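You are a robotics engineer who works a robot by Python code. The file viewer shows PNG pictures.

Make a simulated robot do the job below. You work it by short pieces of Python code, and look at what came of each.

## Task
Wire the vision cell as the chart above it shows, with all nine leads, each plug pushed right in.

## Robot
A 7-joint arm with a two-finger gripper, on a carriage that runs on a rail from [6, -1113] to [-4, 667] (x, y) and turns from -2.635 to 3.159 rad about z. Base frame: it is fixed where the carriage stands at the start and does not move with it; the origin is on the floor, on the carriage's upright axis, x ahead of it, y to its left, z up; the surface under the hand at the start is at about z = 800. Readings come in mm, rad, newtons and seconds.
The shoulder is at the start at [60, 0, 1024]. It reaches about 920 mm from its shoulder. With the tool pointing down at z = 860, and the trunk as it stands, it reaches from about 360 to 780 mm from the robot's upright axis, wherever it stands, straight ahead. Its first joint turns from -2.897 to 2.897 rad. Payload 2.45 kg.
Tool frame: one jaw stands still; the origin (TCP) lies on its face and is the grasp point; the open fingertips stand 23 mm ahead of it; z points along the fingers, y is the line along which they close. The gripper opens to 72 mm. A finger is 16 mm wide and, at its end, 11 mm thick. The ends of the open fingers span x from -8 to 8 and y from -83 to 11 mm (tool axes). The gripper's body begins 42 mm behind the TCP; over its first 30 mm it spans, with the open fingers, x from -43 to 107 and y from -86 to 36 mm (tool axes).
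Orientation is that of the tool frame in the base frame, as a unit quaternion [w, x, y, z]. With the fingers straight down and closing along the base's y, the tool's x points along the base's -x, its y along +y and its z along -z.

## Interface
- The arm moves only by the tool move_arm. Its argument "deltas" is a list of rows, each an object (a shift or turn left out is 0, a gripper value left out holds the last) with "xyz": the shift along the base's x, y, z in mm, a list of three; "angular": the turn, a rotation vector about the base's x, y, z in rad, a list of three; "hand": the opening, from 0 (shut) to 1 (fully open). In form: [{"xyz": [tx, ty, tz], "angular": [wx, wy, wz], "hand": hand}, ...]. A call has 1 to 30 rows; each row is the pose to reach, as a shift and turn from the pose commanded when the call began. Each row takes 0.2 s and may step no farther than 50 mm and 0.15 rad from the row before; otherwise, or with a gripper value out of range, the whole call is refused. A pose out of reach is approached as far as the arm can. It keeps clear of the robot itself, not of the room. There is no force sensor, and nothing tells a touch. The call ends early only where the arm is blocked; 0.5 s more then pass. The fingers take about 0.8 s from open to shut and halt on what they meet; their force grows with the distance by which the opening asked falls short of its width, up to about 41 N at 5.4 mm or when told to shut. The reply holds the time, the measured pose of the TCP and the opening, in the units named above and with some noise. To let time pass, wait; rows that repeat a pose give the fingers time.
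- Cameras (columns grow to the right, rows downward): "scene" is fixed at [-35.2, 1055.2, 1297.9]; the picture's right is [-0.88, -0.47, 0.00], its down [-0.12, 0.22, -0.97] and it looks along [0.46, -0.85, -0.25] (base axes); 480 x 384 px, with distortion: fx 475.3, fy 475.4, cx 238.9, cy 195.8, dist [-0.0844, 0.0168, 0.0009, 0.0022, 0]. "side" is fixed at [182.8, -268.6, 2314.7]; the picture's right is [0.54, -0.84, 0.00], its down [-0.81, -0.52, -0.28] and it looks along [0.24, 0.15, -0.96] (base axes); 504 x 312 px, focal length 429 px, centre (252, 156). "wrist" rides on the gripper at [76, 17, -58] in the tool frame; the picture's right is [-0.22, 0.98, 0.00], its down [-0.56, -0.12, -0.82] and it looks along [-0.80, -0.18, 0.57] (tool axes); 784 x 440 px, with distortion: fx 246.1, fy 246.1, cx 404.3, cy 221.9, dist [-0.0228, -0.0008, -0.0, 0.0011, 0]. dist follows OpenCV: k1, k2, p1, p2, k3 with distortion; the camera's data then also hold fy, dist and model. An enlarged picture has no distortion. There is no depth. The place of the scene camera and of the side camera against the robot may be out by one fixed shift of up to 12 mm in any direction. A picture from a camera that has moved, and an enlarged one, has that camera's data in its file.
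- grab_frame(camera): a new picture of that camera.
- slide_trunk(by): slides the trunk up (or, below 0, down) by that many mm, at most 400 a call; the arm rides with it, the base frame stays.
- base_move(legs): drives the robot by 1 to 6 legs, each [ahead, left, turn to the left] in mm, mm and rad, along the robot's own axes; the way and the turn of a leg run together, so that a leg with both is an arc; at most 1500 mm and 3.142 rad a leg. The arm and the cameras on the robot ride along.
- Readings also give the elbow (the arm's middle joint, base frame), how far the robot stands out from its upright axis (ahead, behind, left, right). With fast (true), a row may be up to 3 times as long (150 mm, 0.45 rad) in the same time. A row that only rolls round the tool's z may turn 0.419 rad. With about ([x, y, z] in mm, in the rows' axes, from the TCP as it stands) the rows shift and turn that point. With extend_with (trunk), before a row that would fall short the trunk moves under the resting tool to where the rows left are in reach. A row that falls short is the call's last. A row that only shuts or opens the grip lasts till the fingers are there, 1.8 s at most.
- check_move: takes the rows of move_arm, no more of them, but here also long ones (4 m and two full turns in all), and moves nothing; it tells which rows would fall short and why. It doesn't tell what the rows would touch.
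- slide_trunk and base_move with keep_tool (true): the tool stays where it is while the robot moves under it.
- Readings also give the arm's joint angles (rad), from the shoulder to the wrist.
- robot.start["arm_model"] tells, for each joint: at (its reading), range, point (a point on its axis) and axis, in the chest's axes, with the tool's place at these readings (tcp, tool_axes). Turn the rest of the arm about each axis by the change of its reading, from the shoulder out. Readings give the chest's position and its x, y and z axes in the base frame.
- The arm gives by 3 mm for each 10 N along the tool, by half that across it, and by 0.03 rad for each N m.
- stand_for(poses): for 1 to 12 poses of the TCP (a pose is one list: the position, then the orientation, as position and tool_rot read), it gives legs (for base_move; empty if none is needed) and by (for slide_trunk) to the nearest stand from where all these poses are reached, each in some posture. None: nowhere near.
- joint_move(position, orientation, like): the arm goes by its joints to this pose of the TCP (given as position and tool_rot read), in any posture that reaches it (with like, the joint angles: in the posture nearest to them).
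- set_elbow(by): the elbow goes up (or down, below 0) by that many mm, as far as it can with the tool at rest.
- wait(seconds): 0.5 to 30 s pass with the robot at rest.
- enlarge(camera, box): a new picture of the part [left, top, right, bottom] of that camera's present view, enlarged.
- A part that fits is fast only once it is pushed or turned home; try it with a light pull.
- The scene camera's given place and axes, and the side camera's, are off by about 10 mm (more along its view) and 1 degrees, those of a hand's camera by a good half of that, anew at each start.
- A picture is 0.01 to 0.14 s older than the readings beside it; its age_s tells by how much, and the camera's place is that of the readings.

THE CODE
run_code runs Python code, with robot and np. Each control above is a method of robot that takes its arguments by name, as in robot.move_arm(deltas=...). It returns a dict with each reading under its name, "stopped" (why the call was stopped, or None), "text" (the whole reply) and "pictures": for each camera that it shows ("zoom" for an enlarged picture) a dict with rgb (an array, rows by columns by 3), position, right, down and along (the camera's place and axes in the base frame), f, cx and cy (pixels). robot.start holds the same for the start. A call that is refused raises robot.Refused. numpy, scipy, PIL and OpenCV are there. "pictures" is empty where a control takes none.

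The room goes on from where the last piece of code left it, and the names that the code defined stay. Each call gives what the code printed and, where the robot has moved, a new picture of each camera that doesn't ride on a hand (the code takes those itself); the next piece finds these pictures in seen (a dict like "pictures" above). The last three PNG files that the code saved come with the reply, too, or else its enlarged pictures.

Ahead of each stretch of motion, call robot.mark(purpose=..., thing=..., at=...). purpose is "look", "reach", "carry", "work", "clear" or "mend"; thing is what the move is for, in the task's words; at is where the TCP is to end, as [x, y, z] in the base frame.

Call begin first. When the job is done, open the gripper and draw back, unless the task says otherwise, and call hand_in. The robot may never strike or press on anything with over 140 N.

Request:
begin()

```text
The code runs in /workdir/runs/start0.
t: 0.0
position: [326.2, -312.9, 1120.2]
tool_rot: [0.0, 0.0, 1.0, 0.0]
width: 72.0
joint angles: [0.778, 0.169, -0.099, 1.883, -0.339, 1.283, -1.241]
elbow: [131.3, -77.0, 1415.6]
trunk travel left (down, up): [-507.0, 83.0]
robot x, y, heading: [1.7, 2.3, 0.003]
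stands out: [387.0, 228.0, 878.0, 1324.0]
chest position: [-1.2, -0.6, 1024.7]
chest axes: [[1.0, 0.0, 0.0], [0.0, 1.0, 0.0], [0.0, 0.0, 1.0]]
at 0 s; pictures: scene, side
```

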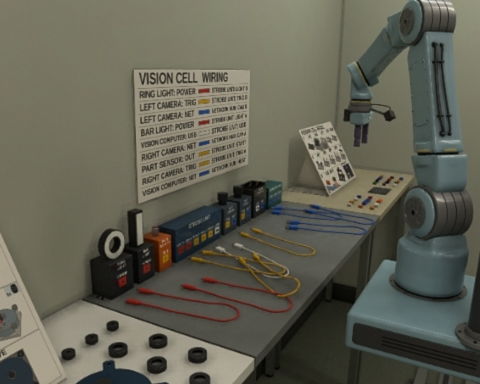

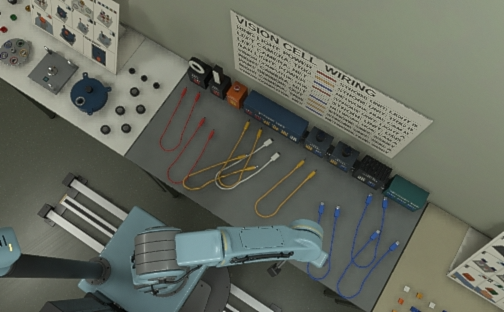

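```python
from PIL import Image
import json
print(robot.start.keys())
print(robot.start['arm_model'])
def save(p,n,scale=1):
    im=Image.fromarray(p['rgb'])
    if scale!=1: im=im.resize((int(im.width*scale),int(im.height*scale)),Image.LANCZOS)
    im.save(n)
r=robot.enlarge(camera='scene',box=[125,60,265,210]); z=r['pictures']['zoom']; print(z['rgb'].shape,{k:v for k,v in z.items() if k!='rgb'}); save(z,'a.png')
r=robot.enlarge(camera='side',box=[220,0,440,170]); z=r['pictures']['zoom']; save(z,'b.png')
r=robot.grab_frame(camera='wrist'); z=r['pictures']['wrist']; save(z,'c.png');print({k:v for k,v in z.items() if k!='rgb'})
print(r['text'])
```

```text
dict_keys(['stopped', 'text', 't', 'position', 'tool_rot', 'width', 'joint angles', 'elbow', 'trunk travel left (down, up)', 'robot x, y, heading', 'stands out', 'chest position', 'chest axes', 'pictures', 'arm_model'])
{'at': [0.77807, 0.16947, -0.09896, 1.88373, -0.33859, 1.28282, -1.2418], 'range': [[-2.86234, 2.86234], [-1.46608, 2.05949], [-2.56563, 2.56563], [0.03491, 2.56563], [-2.86234, 2.86234], [-2.86234, 2.86234], [-3.00197, 3.00197]], 'point': [[60.0, 0.0, -168.4], [60.0, 0.0, 0.0], [74.6, -14.4, 120.0], [132.8, -77.1, 393.7], [202.9, -161.4, 379.5], [326.7, -312.5, 277.5], [326.7, -312.5, 207.5]], 'axis': [[0.0, 0.0, -1.0], [0.7019, 0.7123, 0.0], [0.1201, -0.1183, 0.9857], [0.7678, 0.6405, -0.0167], [0.5618, -0.6855, -0.4631], [0.8195, 0.2799, -0.5002], [0.0001, -0.0001, -1.0]], 'slides': [False, False, False, False, False, False, False], 'tcp': [326.7, -312.5, 95.9], 'tool_axes': [[-1.0, -0.0001, 0.0], [-0.0001, 1.0, -0.0001], [0.0001, -0.0001, -1.0]]}
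(384, 480, 3) {'position': array([ -35.2, 1055.2, 1297.9]), 'right': array([-0.8802, -0.4745,  0.    ]), 'down': array([-0.1197,  0.2221, -0.9676]), 'along': array([ 0.4592, -0.8517, -0.2524]), 'f': 1200.8, 'cx': 352.9, 'cy': 347.8, 'age_s': 0.071}
{'position': array([ 251.7, -294.6, 1177.2]), 'right': array([2.172e-01, 9.762e-01, 7.000e-04]), 'down': array([ 0.5599, -0.1251,  0.8191]), 'along': array([ 0.7996, -0.1775, -0.5737]), 'f': 246.1, 'cx': 404.3, 'cy': 221.9, 'fy': 246.1, 'dist': array([-0.0228, -0.0008, -0.    ,  0.0011,  0.    ]), 'model': 'radial', 'age_s': 0.082}
taken
at 0 s; pictures: a.png, b.png, c.png
```

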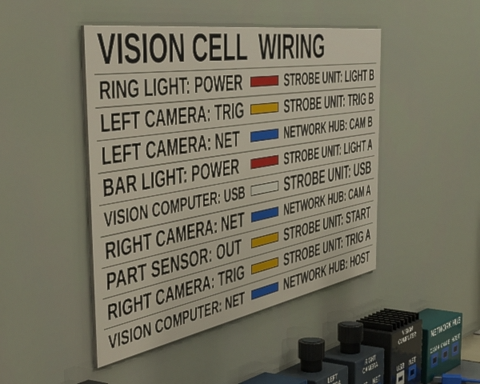

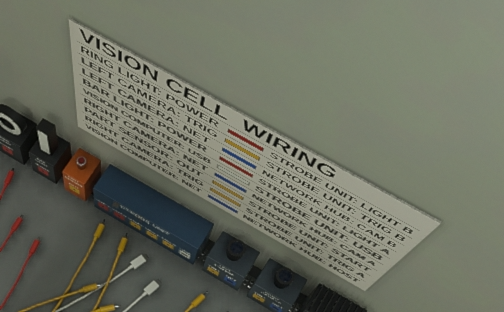

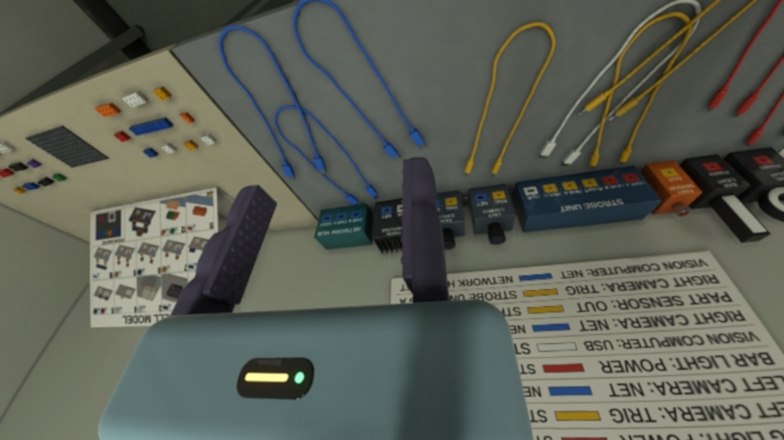

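```python
def zoom(cam,box,n=None,rot=False,scale=1):
    z=robot.enlarge(camera=cam,box=box)['pictures']['zoom']
    if n:
        im=Image.fromarray(z['rgb'])
        if scale!=1: im=im.resize((int(im.width*scale),int(im.height*scale)),Image.LANCZOS)
        if rot: im=im.rotate(180)
        im.save(n)
    return z
z1=zoom('wrist',[305,170,465,260],'a.png',True,1.5)
z2=zoom('wrist',[440,150,620,250],'b.png',True,1.5)
z3=zoom('wrist',[604,135,784,235],'c.png',True,1.5)
print(z1['rgb'].shape,{k:v for k,v in z1.items() if k!='rgb'})
```

```text
(443, 784, 3) {'position': array([ 251.7, -294.6, 1177.2]), 'right': array([2.172e-01, 9.762e-01, 7.000e-04]), 'down': array([ 0.5599, -0.1251,  0.8191]), 'along': array([ 0.7996, -0.1775, -0.5737]), 'f': 1200.5, 'cx': 487.4, 'cy': 255.5, 'age_s': 0.082}
at 0 s; pictures: a.png, b.png, c.png
```

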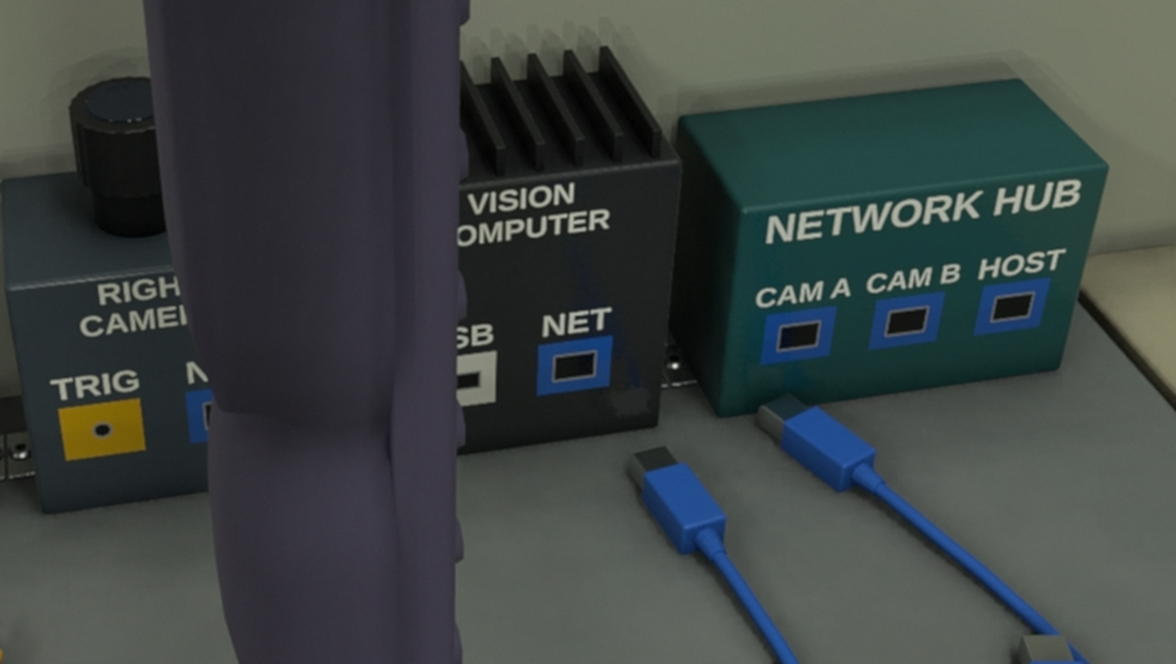

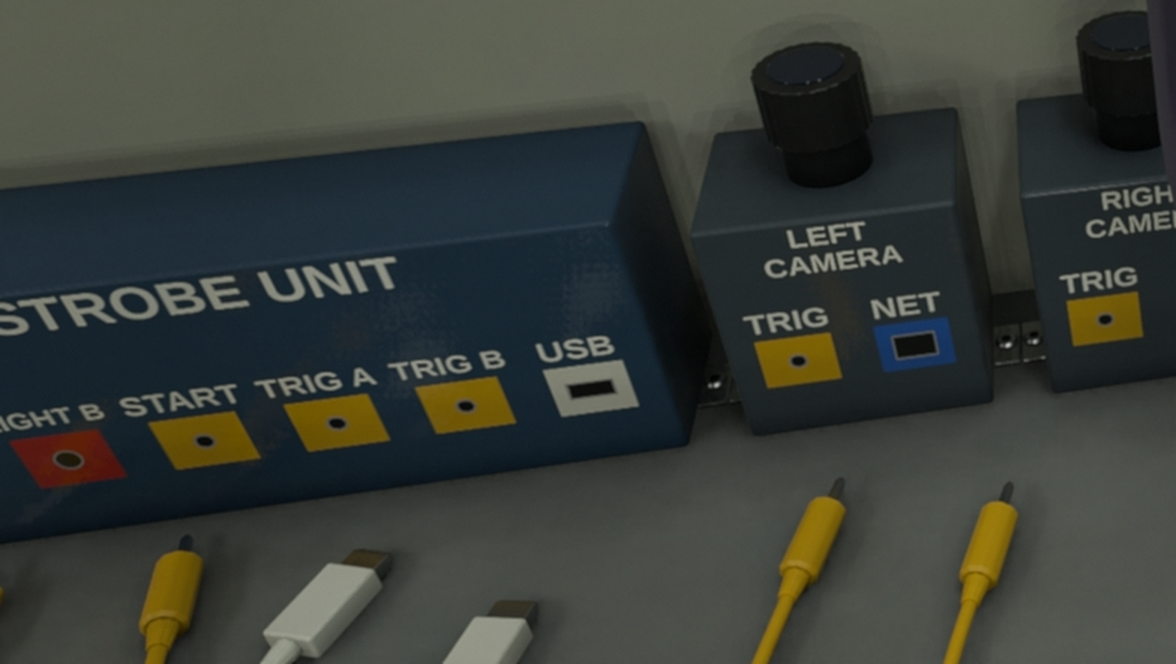

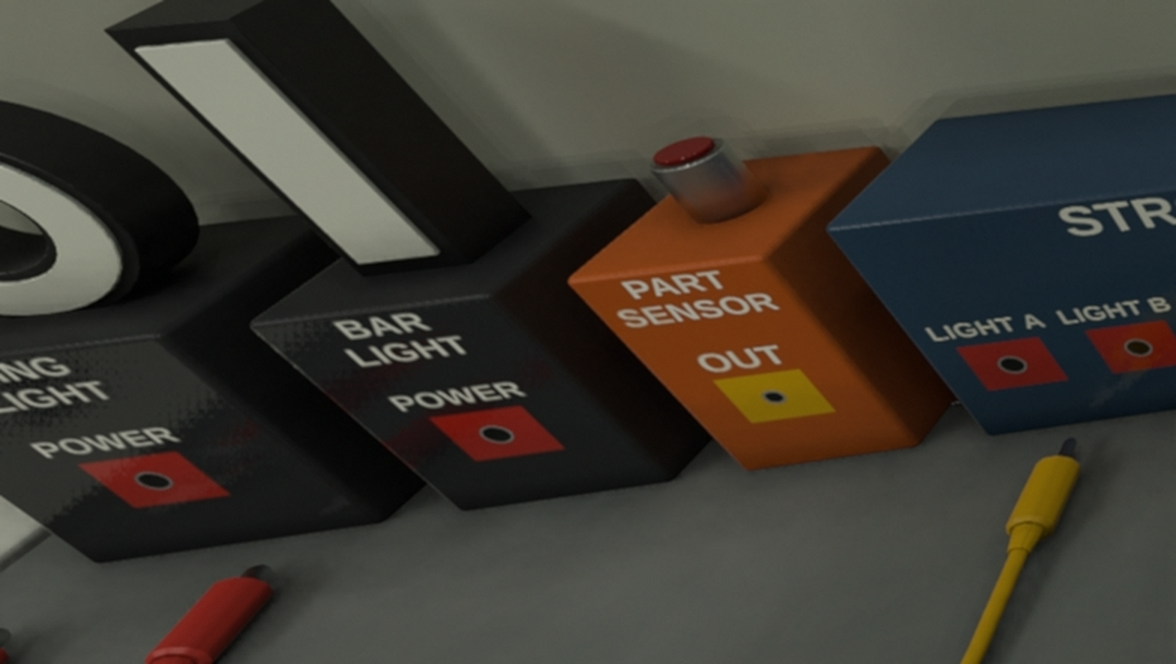

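```python
z4=zoom('wrist',[200,0,480,215],'a.png',True,1.5)
z5=zoom('wrist',[500,0,784,180],'b.png',True,1.5)
z6=zoom('side',[140,70,340,230],'c.png',False,2.4)
```

```text
at 0 s; pictures: a.png, b.png, c.png
```

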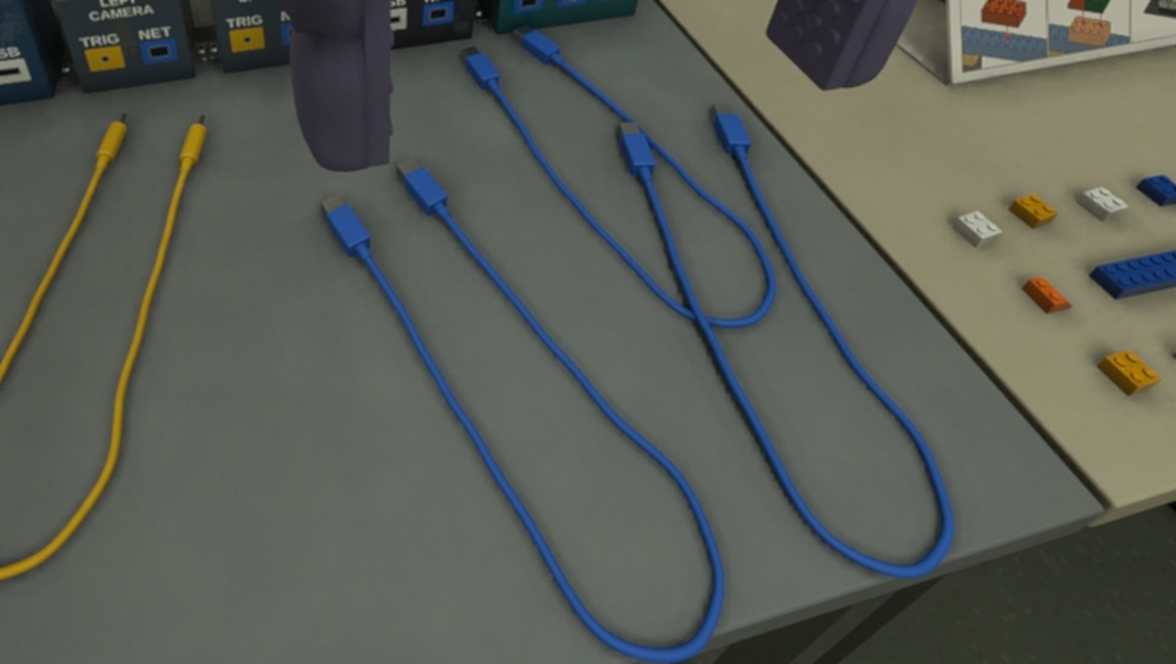

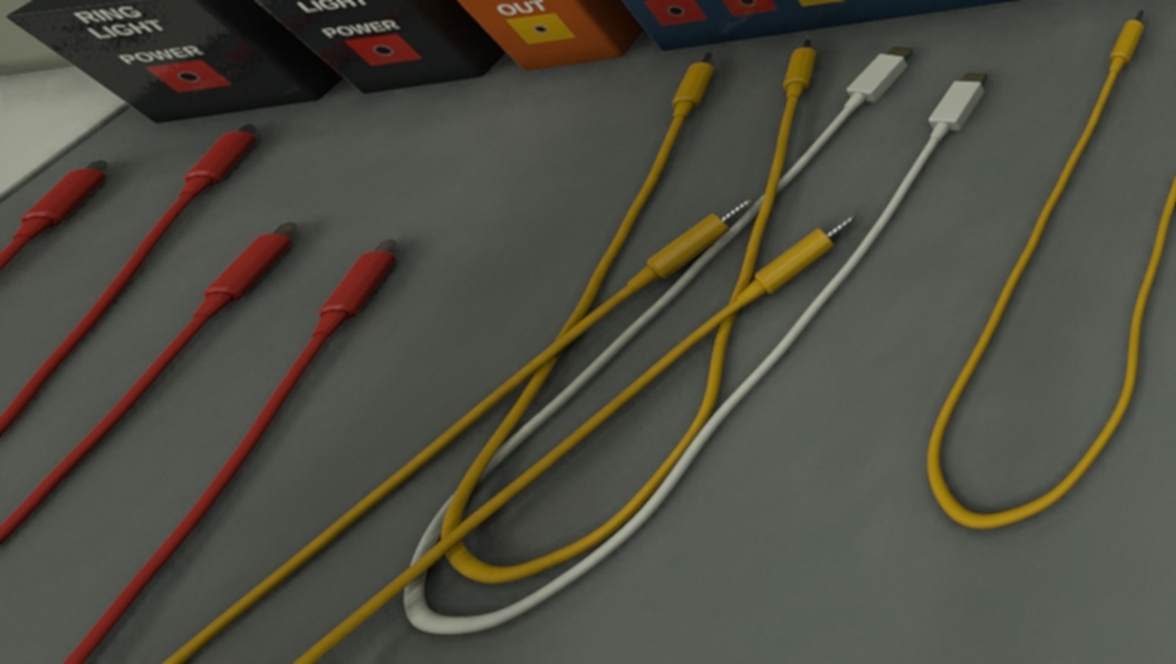

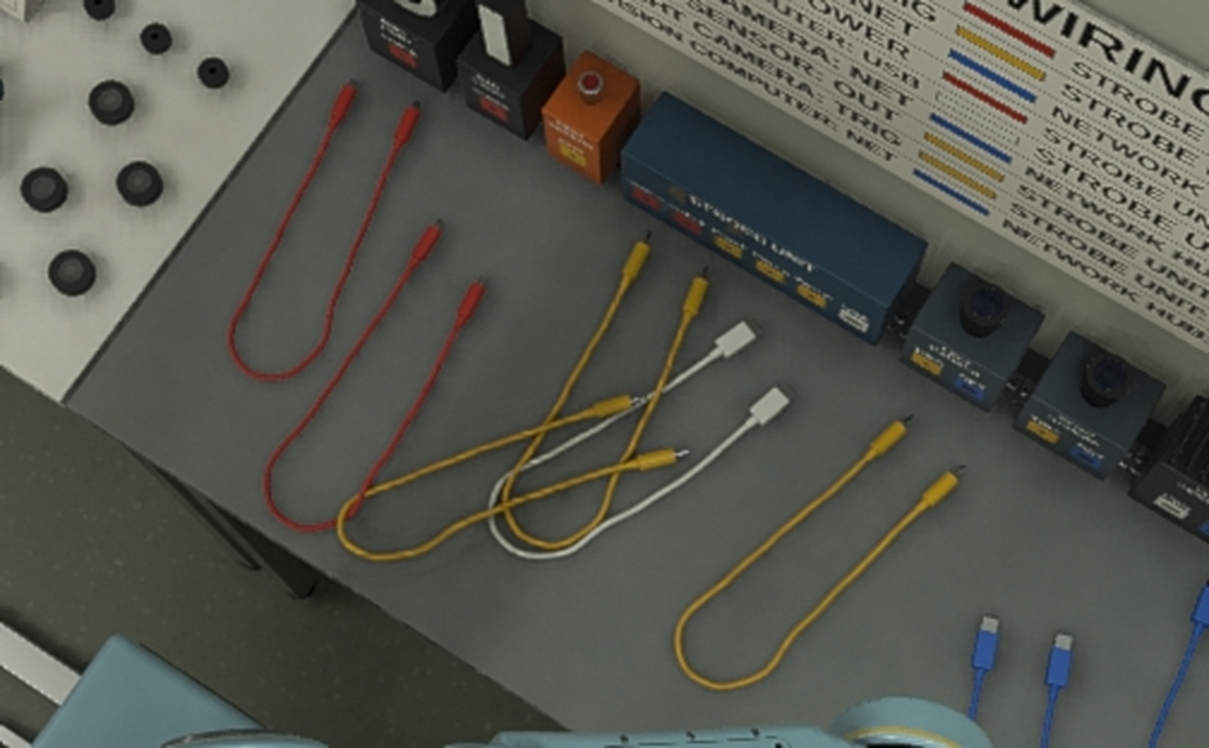

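```python
z7=zoom('side',[280,130,440,312],'a.png',False,2.4)
z8=zoom('scene',[80,190,320,340],'b.png',False,2.4)
z9=zoom('scene',[210,170,390,280],'c.png',False,2.4)
```

```text
at 0 s; pictures: a.png, b.png, c.png
```

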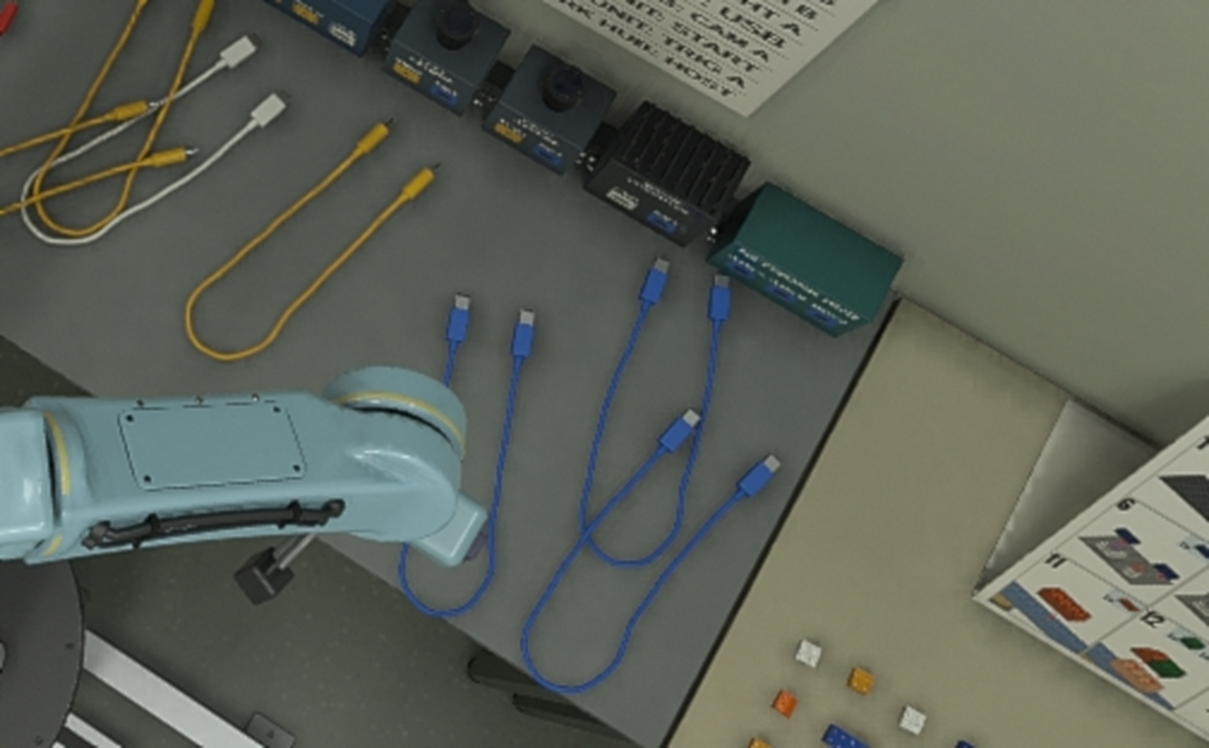

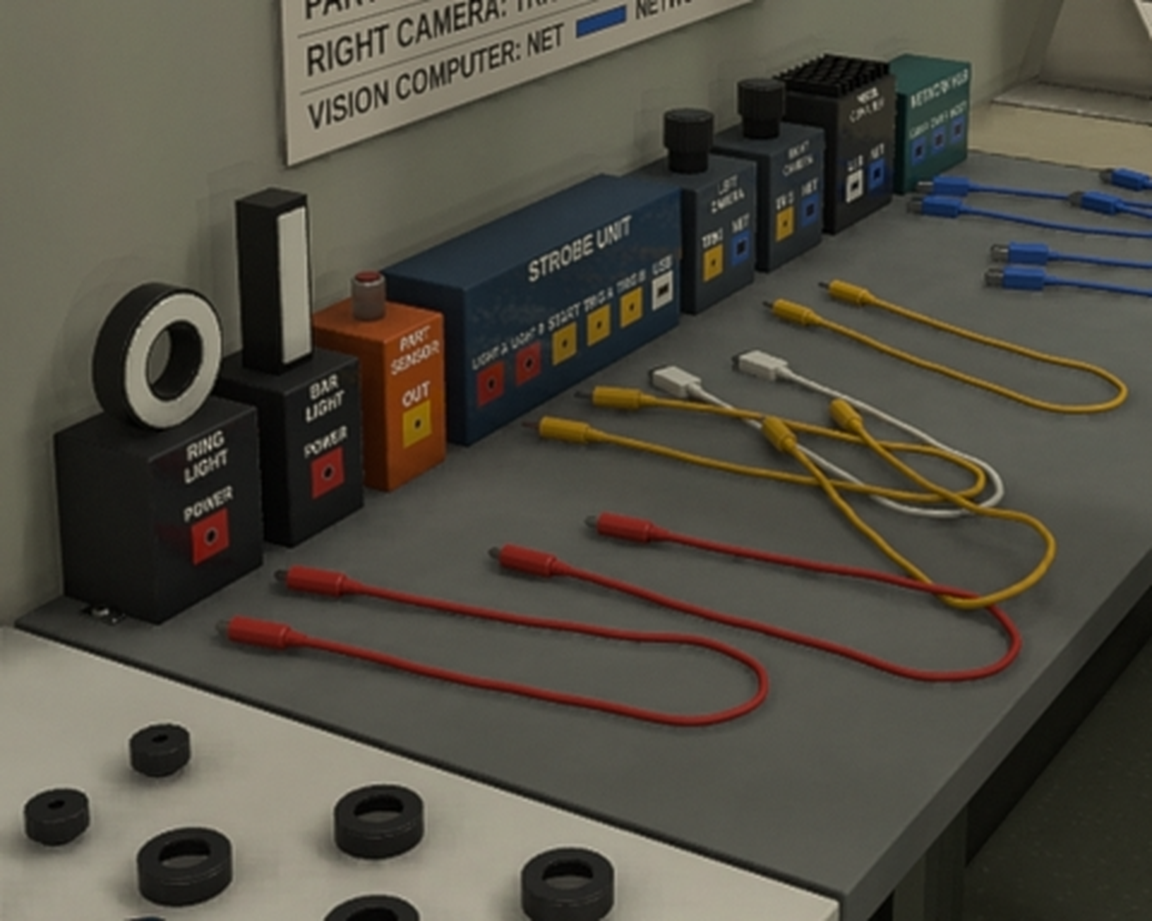

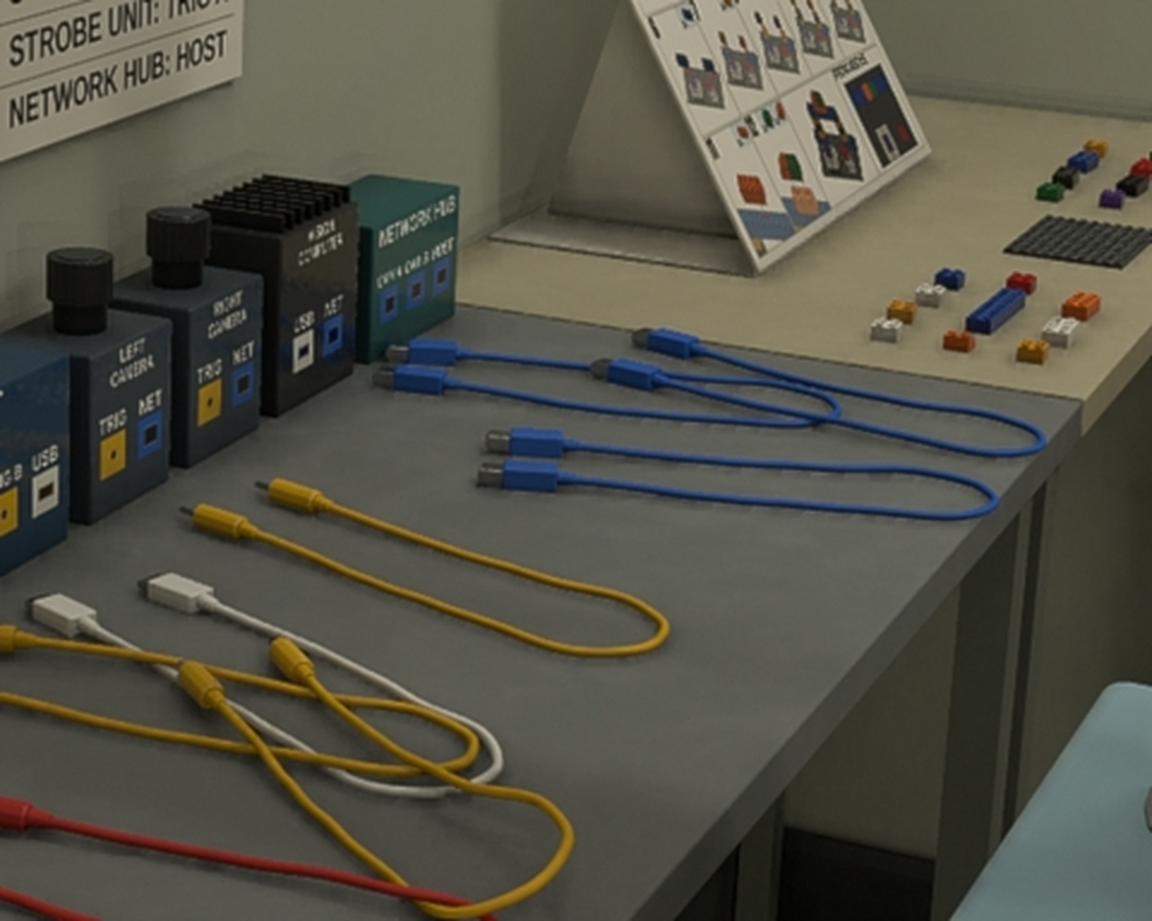

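```python
import cv2
from scipy.spatial.transform import Rotation as Rot
from scipy.optimize import least_squares
np.set_printoptions(precision=2,suppress=True,linewidth=160)
def ray(z,u,v):
    d=z['along']+z['right']*(u-z['cx'])/z['f']+z['down']*(v-z['cy'])/z['f']
    return np.array(z['position'],float),d/np.linalg.norm(d)
def proj(z,P):
    d=np.asarray(P,float)-z['position']
    w=d@z['along']
    return np.stack([z['cx']+z['f']*(d@z['right'])/w, z['cy']+z['f']*(d@z['down'])/w],-1)
def tri(rays):
    A=np.zeros((3,3));b=np.zeros(3)
    for o,d in rays:
        M=np.eye(3)-np.outer(d,d);A+=M;b+=M@o
    P=np.linalg.solve(A,b)
    return P,[np.linalg.norm(np.cross(P-o,d)) for o,d in rays]
def onz(r,h):
    o,d=r; return o+d*(h-o[2])/d[2]
def unrot(z,u,v,s=1.5):
    H,W=z['rgb'].shape[:2]
    return (W-1)-((u+.5)/s-.5),(H-1)-((v+.5)/s-.5)
def uns(u,v,s=2.4): return (u+.5)/s-.5,(v+.5)/s-.5
obs={
'ring':[(z3,unrot(z3,153,480)),(z8,uns(210,537)),(z6,uns(402,55))],
'bar':[(z3,unrot(z3,497,434)),(z8,uns(327,473)),(z6,uns(493,108))],
'out':[(z3,unrot(z3,774,397)),(z8,uns(417,424)),(z6,uns(573,153))],
'LA':[(z3,unrot(z3,1012,364)),(z8,uns(490,383)),(z6,uns(646,198))],
'LB':[(z2,unrot(z2,68,459)),(z8,uns(528,363)),(z6,uns(688,223))],
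'START':[(z2,unrot(z2,205,441)),(z8,uns(565,343)),(z6,uns(729,247))],
'TA':[(z2,unrot(z2,337,423)),(z8,uns(599,324)),(z6,uns(770,271))],
'TB':[(z2,unrot(z2,466,406)),(z8,uns(631,306)),(z6,uns(812,295))],
'SUSB':[(z2,unrot(z2,591,389)),(z8,uns(662,289)),(z6,uns(854,319))],
'LT':[(z2,unrot(z2,798,361)),(z9,uns(113,454)),(z6,uns(927,362))],
'LN':[(z2,unrot(z2,915,345)),(z9,uns(151,434)),(z6,uns(970,387))],
'RT':[(z1,unrot(z1,102,429)),(z9,uns(209,401)),(z6,uns(1043,430))],
'VN':[(z1,unrot(z1,575,366)),(z9,uns(332,336)),(z7,uns(663,221))],
'CA':[(z1,unrot(z1,798,336)),(z9,uns(389,304)),(z7,uns(740,267))],
'CB':[(z1,unrot(z1,906,320)),(z9,uns(416,289)),(z7,uns(781,292))],
'HOST':[(z1,unrot(z1,1012,306)),(z9,uns(442,276)),(z7,uns(822,317))],
}
for k,o in obs.items():
    P,e=tri([ray(z,*p) for z,p in o]); print(k,P,np.array(e), tri([ray(z,*p) for z,p in o[:2]])[0])
for i in range(6):
    r=robot.grab_frame(camera='wrist'); print(r.keys() if i==0 else '', r['pictures']['wrist']['position'],r['pictures']['wrist']['along']*1000)
```

```text
ring [681.3  302.4  832.81] [2.1  4.01 4.76] [680.15 298.81 831.94]
bar [681.64 214.19 832.62] [1.77 4.37 5.25] [679.62 210.83 831.95]
out [682.15 138.28 832.65] [1.81 5.3  6.56] [678.78 135.04 832.16]
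LA [681.72  68.97 832.95] [1.56 4.69 5.85] [678.41  66.47 832.7 ]
LB [681.73  30.43 832.72] [1.25 4.75 5.7 ] [678.    28.78 832.7 ]
START [681.45  -7.77 832.93] [1.55 5.2  6.34] [677.14  -9.34 833.03]
TA [681.48 -45.48 833.12] [1.82 5.37 6.67] [676.74 -46.81 833.36]
TB [681.9  -83.33 833.01] [2.36 5.5  7.07] [676.57 -84.21 833.45]
SUSB [ 682.19 -121.03  832.99] [2.73 5.9  7.6 ] [ 676.17 -121.5   833.66]
LT [ 682.09 -186.1   832.77] [3.15 6.71 8.29] [ 674.85 -185.44  833.96]
LN [ 682.14 -224.08  832.68] [3.43 7.32 8.82] [ 674.05 -222.75  834.24]
RT [ 682.69 -287.85  832.7 ] [4.02 7.47 8.88] [ 673.68 -285.07  834.91]
VN [ 684.93 -437.98  830.19] [5.69 9.3  9.94] [ 671.86 -429.77  834.89]
CA [ 684.34 -512.71  830.82] [ 5.85 10.08 10.5 ] [ 669.41 -501.79  836.65]
CB [ 684.51 -551.42  830.74] [ 6.43 10.34 10.16] [ 668.38 -537.73  837.62]
HOST [ 684.87 -590.34  829.75] [ 6.8  10.69  9.94] [ 667.59 -573.96  837.6 ]
dict_keys(['stopped', 'text', 'taken', 'pictures']) [ 251.7 -294.6 1177.2] [ 799.6 -177.5 -573.7]
 [ 251.7 -294.6 1177.2] [ 799.6 -177.5 -573.7]
 [ 251.7 -294.6 1177.2] [ 799.6 -177.5 -573.7]
 [ 251.7 -294.6 1177.2] [ 799.6 -177.5 -573.7]
 [ 251.7 -294.6 1177.2] [ 799.6 -177.5 -573.7]
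 [ 251.7 -294.6 1177.2] [ 799.6 -177.5 -573.7]
at 0 s; pictures: none, as the robot has not moved
```

```python
zg=zoom('scene',[325,80,405,155],'a.png',False,2.4)
zc=zoom('scene',[130,65,255,205],'b.png',False,2.4)
zf=zoom('wrist',[150,130,520,340],'c.png',False,1.5)
print({k:v for k,v in zg.items() if k!='rgb'})
T=np.array([326.5,-312.7,1120.1])
for p in [(0,0,0),(0,0,23),(0,-72,23),(-43,36,-42),(107,36,-42),(-43,-86,-42),(107,-86,-42),(76,17,-58)]:
    P=T+np.array(p)*[-1,1,-1]; print(p,(proj(zg,P)+.5)*2.4-.5,(proj(zf,P)+.5)*1.5-.5)
```

```text
{'position': array([ -35.2, 1055.2, 1297.9]), 'right': array([-0.88, -0.47,  0.  ]), 'down': array([-0.12,  0.22, -0.97]), 'along': array([ 0.46, -0.85, -0.25]), 'f': 2384.2, 'cx': -398.6, 'cy': 589.1, 'age_s': 0.071}
(0, 0, 0) [419.26 686.53] [801.76 270.18]
(0, 0, 23) [413.49 781.75] [803.04 142.63]
(0, -72, 23) [490.76 745.23] [369.86 213.83]
(-43, 36, -42) [209.05 515.32] [1138.13  678.32]
(107, 36, -42) [859.12 547.06] [ 424.55 1502.5 ]
(-43, -86, -42) [353.18 473.07] [341.77 703.78]
(107, -86, -42) [961.78 500.34] [-57826.53  -9088.32]
(76, 17, -58) [742.94 462.39] [1596.77  171.6 ]
at 0 s; pictures: a.png, b.png, c.png
```

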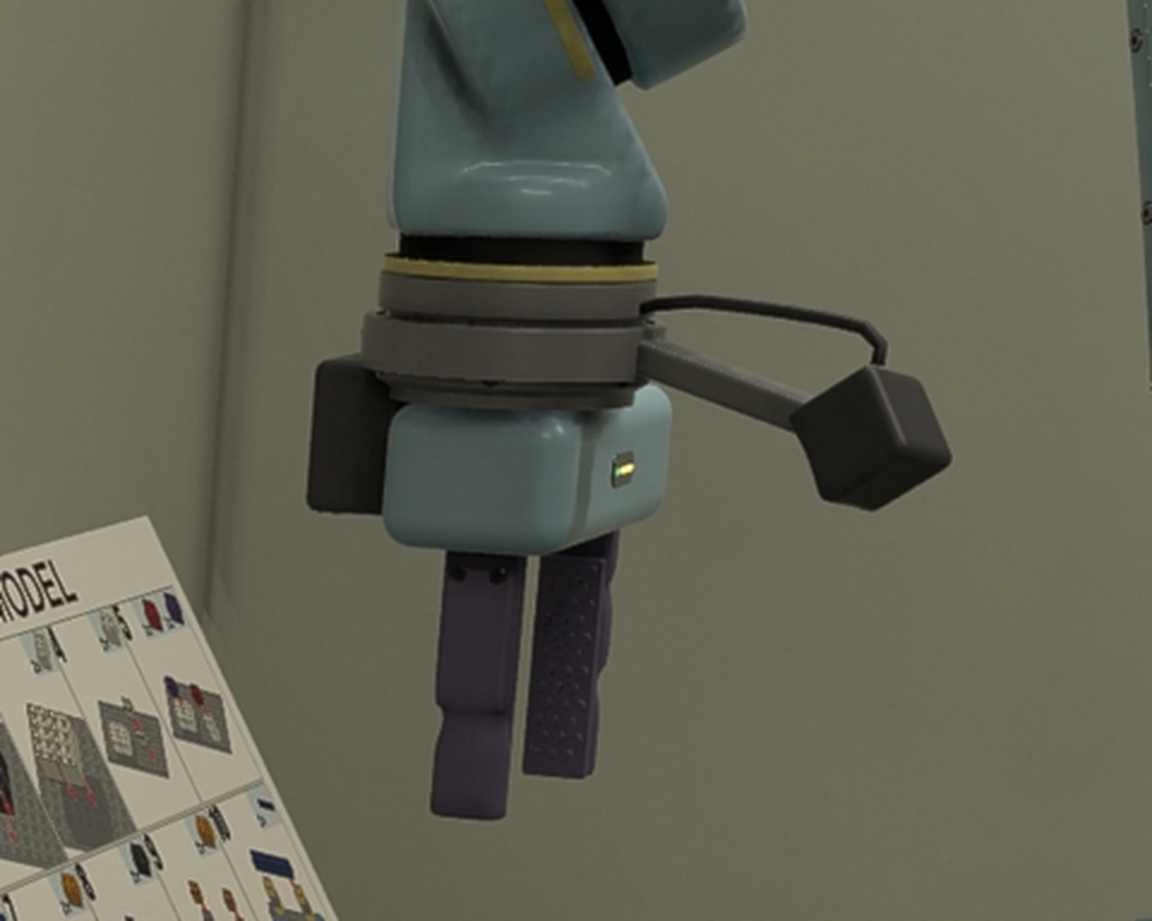

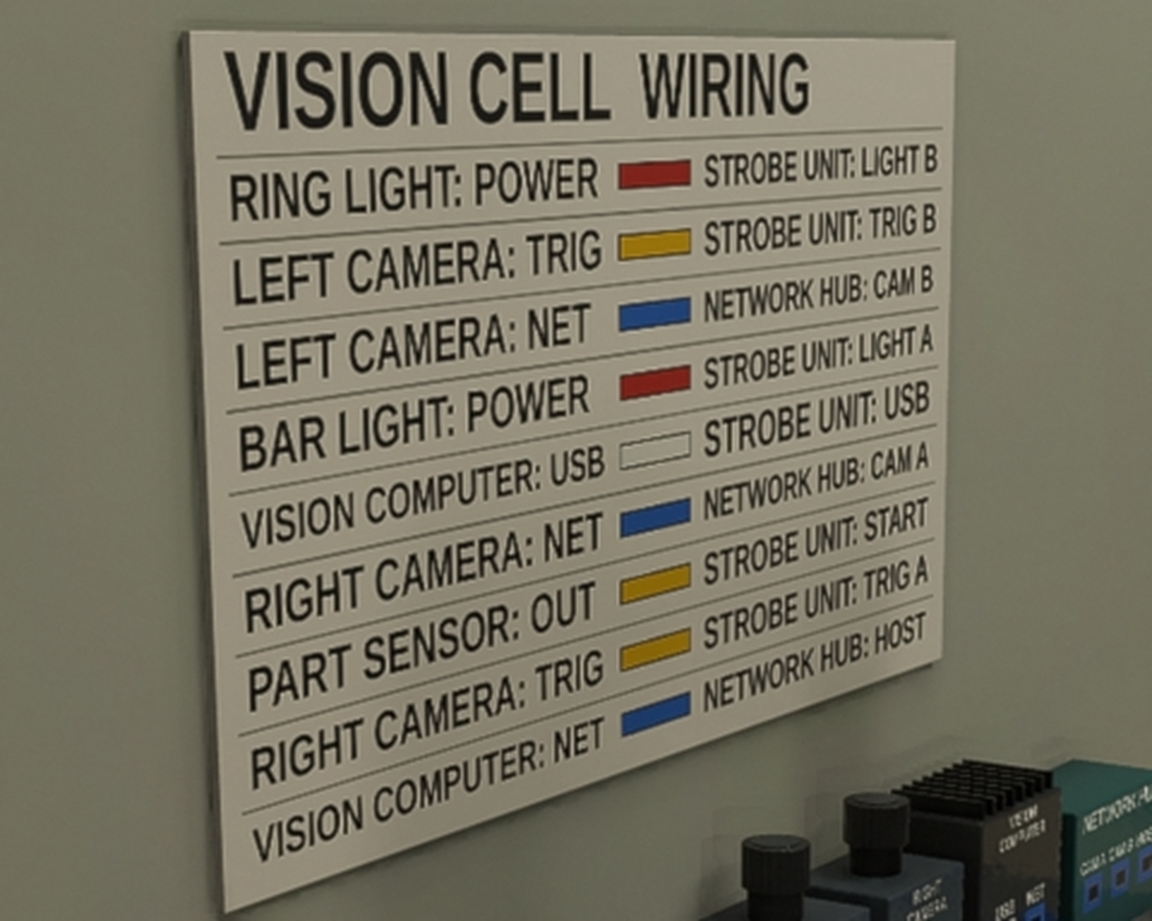

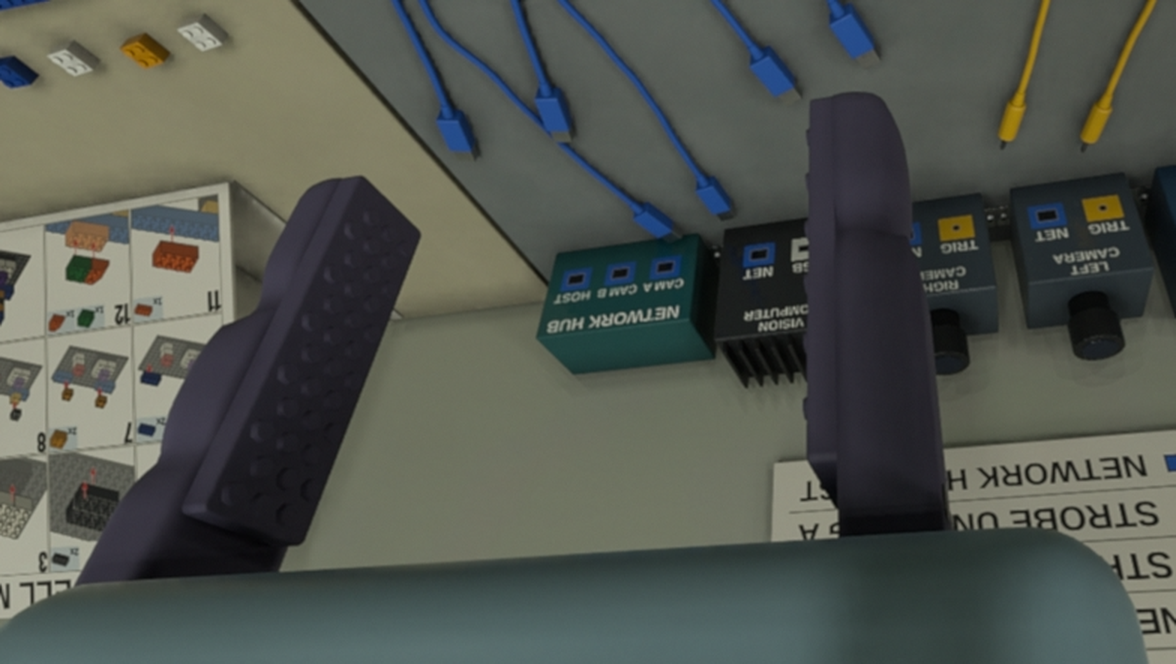

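```python
# small bundle adjustment of the three cameras on the sockets and plug centres
def camadj(z,p):
    R=Rot.from_rotvec(p[3:]).as_matrix()
    o=dict(z); o['position']=z['position']+p[:3]
    for k in('right','down','along'): o[k]=R@z[k]
    return o
def which(z):
    return 0 if z['position'][2]<1200 else (1 if z['position'][2]<1400 else 2)
obs2=dict(obs)
obs2.update({
'r1a':[(z5,unrot(z5,62,196)),(z8,uns(260,631)),(z6,uns(343,103))],
'r1b':[(z5,unrot(z5,221,157)),(z8,uns(318,581)),(z6,uns(407,124))],
'r2a':[(z5,unrot(z5,249,266)),(z8,uns(528,560)),(z6,uns(427,243))],
'r2b':[(z5,unrot(z5,358,282)),(z8,uns(627,527)),(z6,uns(471,301))],
'y1a':[(z5,unrot(z5,692,86)),(z8,uns(565,430)),(z6,uns(635,260))],
'y1b':[(z5,unrot(z5,799,68)),(z8,uns(618,398)),(z6,uns(696,296))],
'y2a':[(z5,unrot(z5,688,245)),(z8,uns(778,434)),(z6,uns(612,406))],
'y2b':[(z5,unrot(z5,793,259)),(z8,uns(846,414)),(z6,uns(657,459))],
'wa':[(z5,unrot(z5,877,77)),(z8,uns(677,381)),(z6,uns(734,340))],
'wb':[(z5,unrot(z5,956,105)),(z8,uns(763,365)),(z6,uns(768,406))],
'y3a':[(z4,unrot(z4,112,141)),(z9,uns(219,520)),(z7,uns(373,139))],
'y3b':[(z4,unrot(z4,193,144)),(z9,uns(294,495)),(z7,uns(418,183))],
'b1a':[(z4,unrot(z4,347,229)),(z9,uns(531,476)),(z7,uns(458,326))],
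'b1b':[(z4,unrot(z4,424,190)),(z9,uns(537,443)),(z7,uns(524,341))],
'b2a':[(z4,unrot(z4,483,69)),(z9,uns(420,379)),(z7,uns(653,287))],
'b2b':[(z4,unrot(z4,541,45)),(z9,uns(432,352)),(z7,uns(720,305))],
'b3a':[(z4,unrot(z4,636,155)),(z9,uns(633,374)),(z7,uns(675,434))],
'b3b':[(z4,unrot(z4,732,133)),(z9,uns(672,343)),(z7,uns(754,481))],
'tipF':[(zg,uns(490,815)),(zf,uns(808,135,1.5))],
})
keys=[k for k in obs2 if k!='tipF']
P0=np.array([tri([ray(z,*p) for z,p in obs2[k]])[0] for k in keys])
def res(x):
    c=x[:18].reshape(3,6);P=x[18:].reshape(-1,3);r=[]
    for k,Pk in zip(keys,P):
        for z,p in obs2[k]:
            zz=camadj(z,c[which(z)]); r+=list((proj(zz,Pk)-p)/z['f']*np.linalg.norm(Pk-z['position'])/0.7)
    r+=list(c[0,:3]/2)+list(c[0,3:]/0.006)
    for i in(1,2): r+=list(c[i,:3]/9)+list(c[i,3:]/0.012)
    r+=list((P[:16,2]-P[:16,2].mean())/0.3)
    return np.array(r)
s=least_squares(res,np.r_[np.zeros(18),P0.ravel()],x_scale=np.r_[np.tile([1,1,1,.001,.001,.001],3),np.ones(P0.size)])
CA0=s.x[:18].reshape(3,6);print(CA0*[1,1,1,57.3,57.3,57.3],np.sqrt(np.mean(s.fun**2)))
PT=dict(zip(keys,s.x[18:].reshape(-1,3)))
for k in keys: print(k,PT[k])
def adj(z): return camadj(z,CA0[which(z)])
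def onx(r,x):
    o,d=r; return o+d*(x-o[0])/d[0]
xs=np.mean([PT[k][0] for k in keys[:16]])
for n,z,p in [('ring top',z3,(160,335)),('ring bot',z3,(380,522)),('bar top',z3,(492,296)),('sens top',z3,(762,260)),('strobe top',z2,(607,226)),('strobe bot',z2,(690,444)),('lcam top',z2,(695,234)),('pc top',z1,(678,160)),('pc bot',z1,(657,425)),('hub top',z1,(745,210)),('hub bot',z1,(722,416))]:
    print(n,onx(ray(adj(z),*unrot(z,*p)),xs))
print('bar light bottom front', tri([ray(adj(z3),*unrot(z3,443,260)),ray(adj(z8),*uns(312,356))]))
print('bar light top front', tri([ray(adj(z3),*unrot(z3,236,35)),ray(adj(z8),*uns(308,194))]))
print('lens top', tri([ray(adj(z2),*unrot(z2,806,63)),ray(adj(z9),*uns(80,256))]))
```

```text
[[ -0.46  -0.27   0.24  -0.19  -0.34   0.26]
 [  6.88   8.64  10.87  -0.02   1.05   0.5 ]
 [ -0.09  -2.36 -12.22   0.34  -0.05  -0.31]] 0.5751957622343882
ring [687.45 310.11 827.27]
bar [688.02 221.32 827.16]
out [688.68 145.02 827.13]
LA [688.73  75.29 827.22]
LB [688.74  36.67 827.2 ]
START [688.7   -1.85 827.23]
TA [688.94 -39.88 827.26]
TB [689.42 -78.02 827.23]
SUSB [ 689.82 -116.04  827.22]
LT [ 689.8  -181.61  827.21]
LN [ 689.9  -219.88  827.21]
RT [ 690.5  -284.11  827.26]
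VN [ 691.53 -434.29  827.02]
CA [ 690.97 -509.13  827.25]
CB [ 690.97 -547.75  827.31]
HOST [ 690.77 -586.13  827.23]
r1a [634.71 335.73 802.31]
r1b [646.81 280.54 801.49]
r2a [570.45 208.6  801.44]
r2b [549.19 150.42 802.05]
y1a [647.96  59.52 801.32]
y1b [648.14   2.72 802.2 ]
y2a [535.73   8.12 804.58]
y2b [518.41 -43.43 802.84]
wa [633.99 -42.76 799.77]
wb [602.07 -93.93 799.77]
y3a [ 630.14 -186.51  801.53]
y3b [ 616.34 -240.53  801.09]
b1a [ 525.48 -332.4   801.51]
b1b [ 544.43 -386.01  801.06]
b2a [ 645.27 -457.73  801.97]
b2b [ 662.75 -513.05  801.52]
b3a [ 543.88 -532.23  801.13]
b3b [ 546.17 -605.83  801.74]
ring top [689.56 273.13 880.27]
ring bot [689.56 274.04 795.46]
bar top [689.56 191.35 880.05]
sens top [689.56 119.69 881.49]
strobe top [ 689.56 -137.93  889.97]
strobe bot [ 689.56 -139.74  797.03]
lcam top [ 689.56 -162.12  883.14]
pc top [ 689.56 -462.49  900.68]
pc bot [ 689.56 -463.26  798.44]
hub top [ 689.56 -485.78  879.84]
hub bot [ 689.56 -485.96  798.39]
bar light bottom front (array([704.32, 210.91, 885.4 ]), [np.float64(0.24498938290048786), np.float64(0.24498938290062952)])
bar light top front (array([705.14, 206.86, 969.91]), [np.float64(2.3634437793371106), np.float64(2.3634437793369436)])
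lens top (array([ 721.36, -200.87,  921.73]), [np.float64(0.6840827331884284), np.float64(0.6840827331883533)])
at 0 s; pictures: none, as the robot has not moved
```

```python
import time,datetime
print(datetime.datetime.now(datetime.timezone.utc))
SK=['ring','bar','out','LA','LB','START','TA','TB','SUSB','LT','LN','RT','RN','VU','VN','CA','CB','HOST']
S={k:PT[k].copy() for k in SK if k in PT}
S['RN']=S['RT']+[0,-38.3,0]; S['VU']=S['VN']+[0,38.3,0]
KIND=dict(zip(SK,'r r y r r y y y w y b y b w b b b b'.split()))
HE=np.zeros(6)   # hand-eye correction, in the camera's own axes
def Rcam(z):
    M=np.stack([z['right'],z['down'],z['along']],1); U,_,V=np.linalg.svd(M); return U@V
def wadj(z,he=None):
    he=HE if he is None else he
    R=Rcam(z); R2=R@Rot.from_rotvec(he[3:]).as_matrix()
    o=dict(z); o['position']=z['position']+R@he[:3]; o['right'],o['down'],o['along']=R2.T
    return o
R0=Rcam(z1); HE=np.r_[R0.T@CA0[0,:3],R0.T@CA0[0,3:]]
def projd(z,P):
    d=np.atleast_2d(np.asarray(P,float))-z['position']; w=d@z['along']
    x=d@z['right']/w;y=d@z['down']/w
    if 'dist' in z:
        k1,k2,p1,p2,k3=z['dist'];r2=x*x+y*y;f=1+k1*r2+k2*r2*r2
        x,y=x*f+2*p1*x*y+p2*(r2+2*x*x),y*f+p1*(r2+2*y*y)+2*p2*x*y
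    return np.stack([z['cx']+z['f']*x,z['cy']+z.get('fy',z['f'])*y],-1),w
SIZE={'wrist':(784,440),'scene':(480,384),'side':(504,312)}
def fix(cam,z): return wadj(z) if cam=='wrist' else adj(z)
def zoom_on(cam,full,pts,minw=None,pad=1.1):
    W,H=SIZE[cam]; uv,w=projd(fix(cam,full),pts)
    if (w<10).any(): return None
    lo,hi=uv.min(0),uv.max(0);c=(lo+hi)/2
    if not(0<c[0]<W and 0<c[1]<H): return None
    bw=max((hi-lo)[0]*pad,(hi-lo)[1]*pad*W/H,minw or W/6);bw=min(bw,W);bh=bw*H/W
    l=np.clip(c[0]-bw/2,0,W-bw);t=np.clip(c[1]-bh/2,0,H-bh)
    return robot.enlarge(camera=cam,box=[int(l),int(t),min(W,int(np.ceil(l+bw))),min(H,int(np.ceil(t+bh)))])['pictures']['zoom']
def rect(zf,C,eu,ev,hw,hh,s=10):
    u=(np.arange(int(2*hw*s)+1))/s-hw;v=(np.arange(int(2*hh*s)+1))/s-hh
    P=np.asarray(C)+u[None,:,None]*np.array(eu)+v[:,None,None]*np.array(ev)
    uv=proj(zf,P).astype(np.float32)
    return cv2.remap(zf['rgb'],uv[...,0],uv[...,1],cv2.INTER_CUBIC)
def sheet(ims,n,cols=6,labels=None):
    h=max(i.shape[0] for i in ims);w=max(i.shape[1] for i in ims);rows=-(-len(ims)//cols)
    o=np.zeros((rows*(h+2),cols*(w+2),3),np.uint8)
    for j,i in enumerate(ims):
        i=np.ascontiguousarray(i).copy()
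        if labels: cv2.putText(i,str(labels[j]),(3,14),0,.5,(255,255,255),1)
        r,c=divmod(j,cols);o[r*(h+2):r*(h+2)+i.shape[0],c*(w+2):c*(w+2)+i.shape[1]]=i
    Image.fromarray(o).save(n)
def grab(cam): return robot.grab_frame(camera=cam)['pictures'][cam]
t0=time.time()
full=grab('wrist'); V0={}
box=np.array([[0,a,b] for a in(-17,17) for b in(-17,17)])
ims=[]
for k in SK:
    z=zoom_on('wrist',full,S[k]+box); V0[k]=z
    ims.append(rect(wadj(z),S[k],(0,-1,0),(0,0,-1),17,17,6))
sheet(ims,'a.png',6,SK)
PK=[k for k in keys[16:]]
ims=[];VP0={}
boxp=np.array([[a,b,0] for a in(-35,35) for b in(-25,25)])
for k in PK:
    z=zoom_on('wrist',full,PT[k]+boxp); VP0[k]=z
    ims.append(rect(wadj(z),PT[k],(0,-1,0),(-1,0,0),25,40,4))
sheet(ims,'b.png',6,PK)
print(time.time()-t0)
```

```text
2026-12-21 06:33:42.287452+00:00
Traceback (most recent call last):
  File "code8", line 61, in <module>
    ims.append(rect(wadj(z),PT[k],(0,-1,0),(-1,0,0),25,40,4))
                    ~~~~^^^
  File "code8", line 13, in wadj
    R=Rcam(z); R2=R@Rot.from_rotvec(he[3:]).as_matrix()
  File "code8", line 10, in Rcam
    M=np.stack([z['right'],z['down'],z['along']],1); U,_,V=np.linalg.svd(M); return U@V
                ~^^^^^^^^^
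TypeError: 'NoneType' object is not subscriptable
at 0 s; pictures: a.png
```

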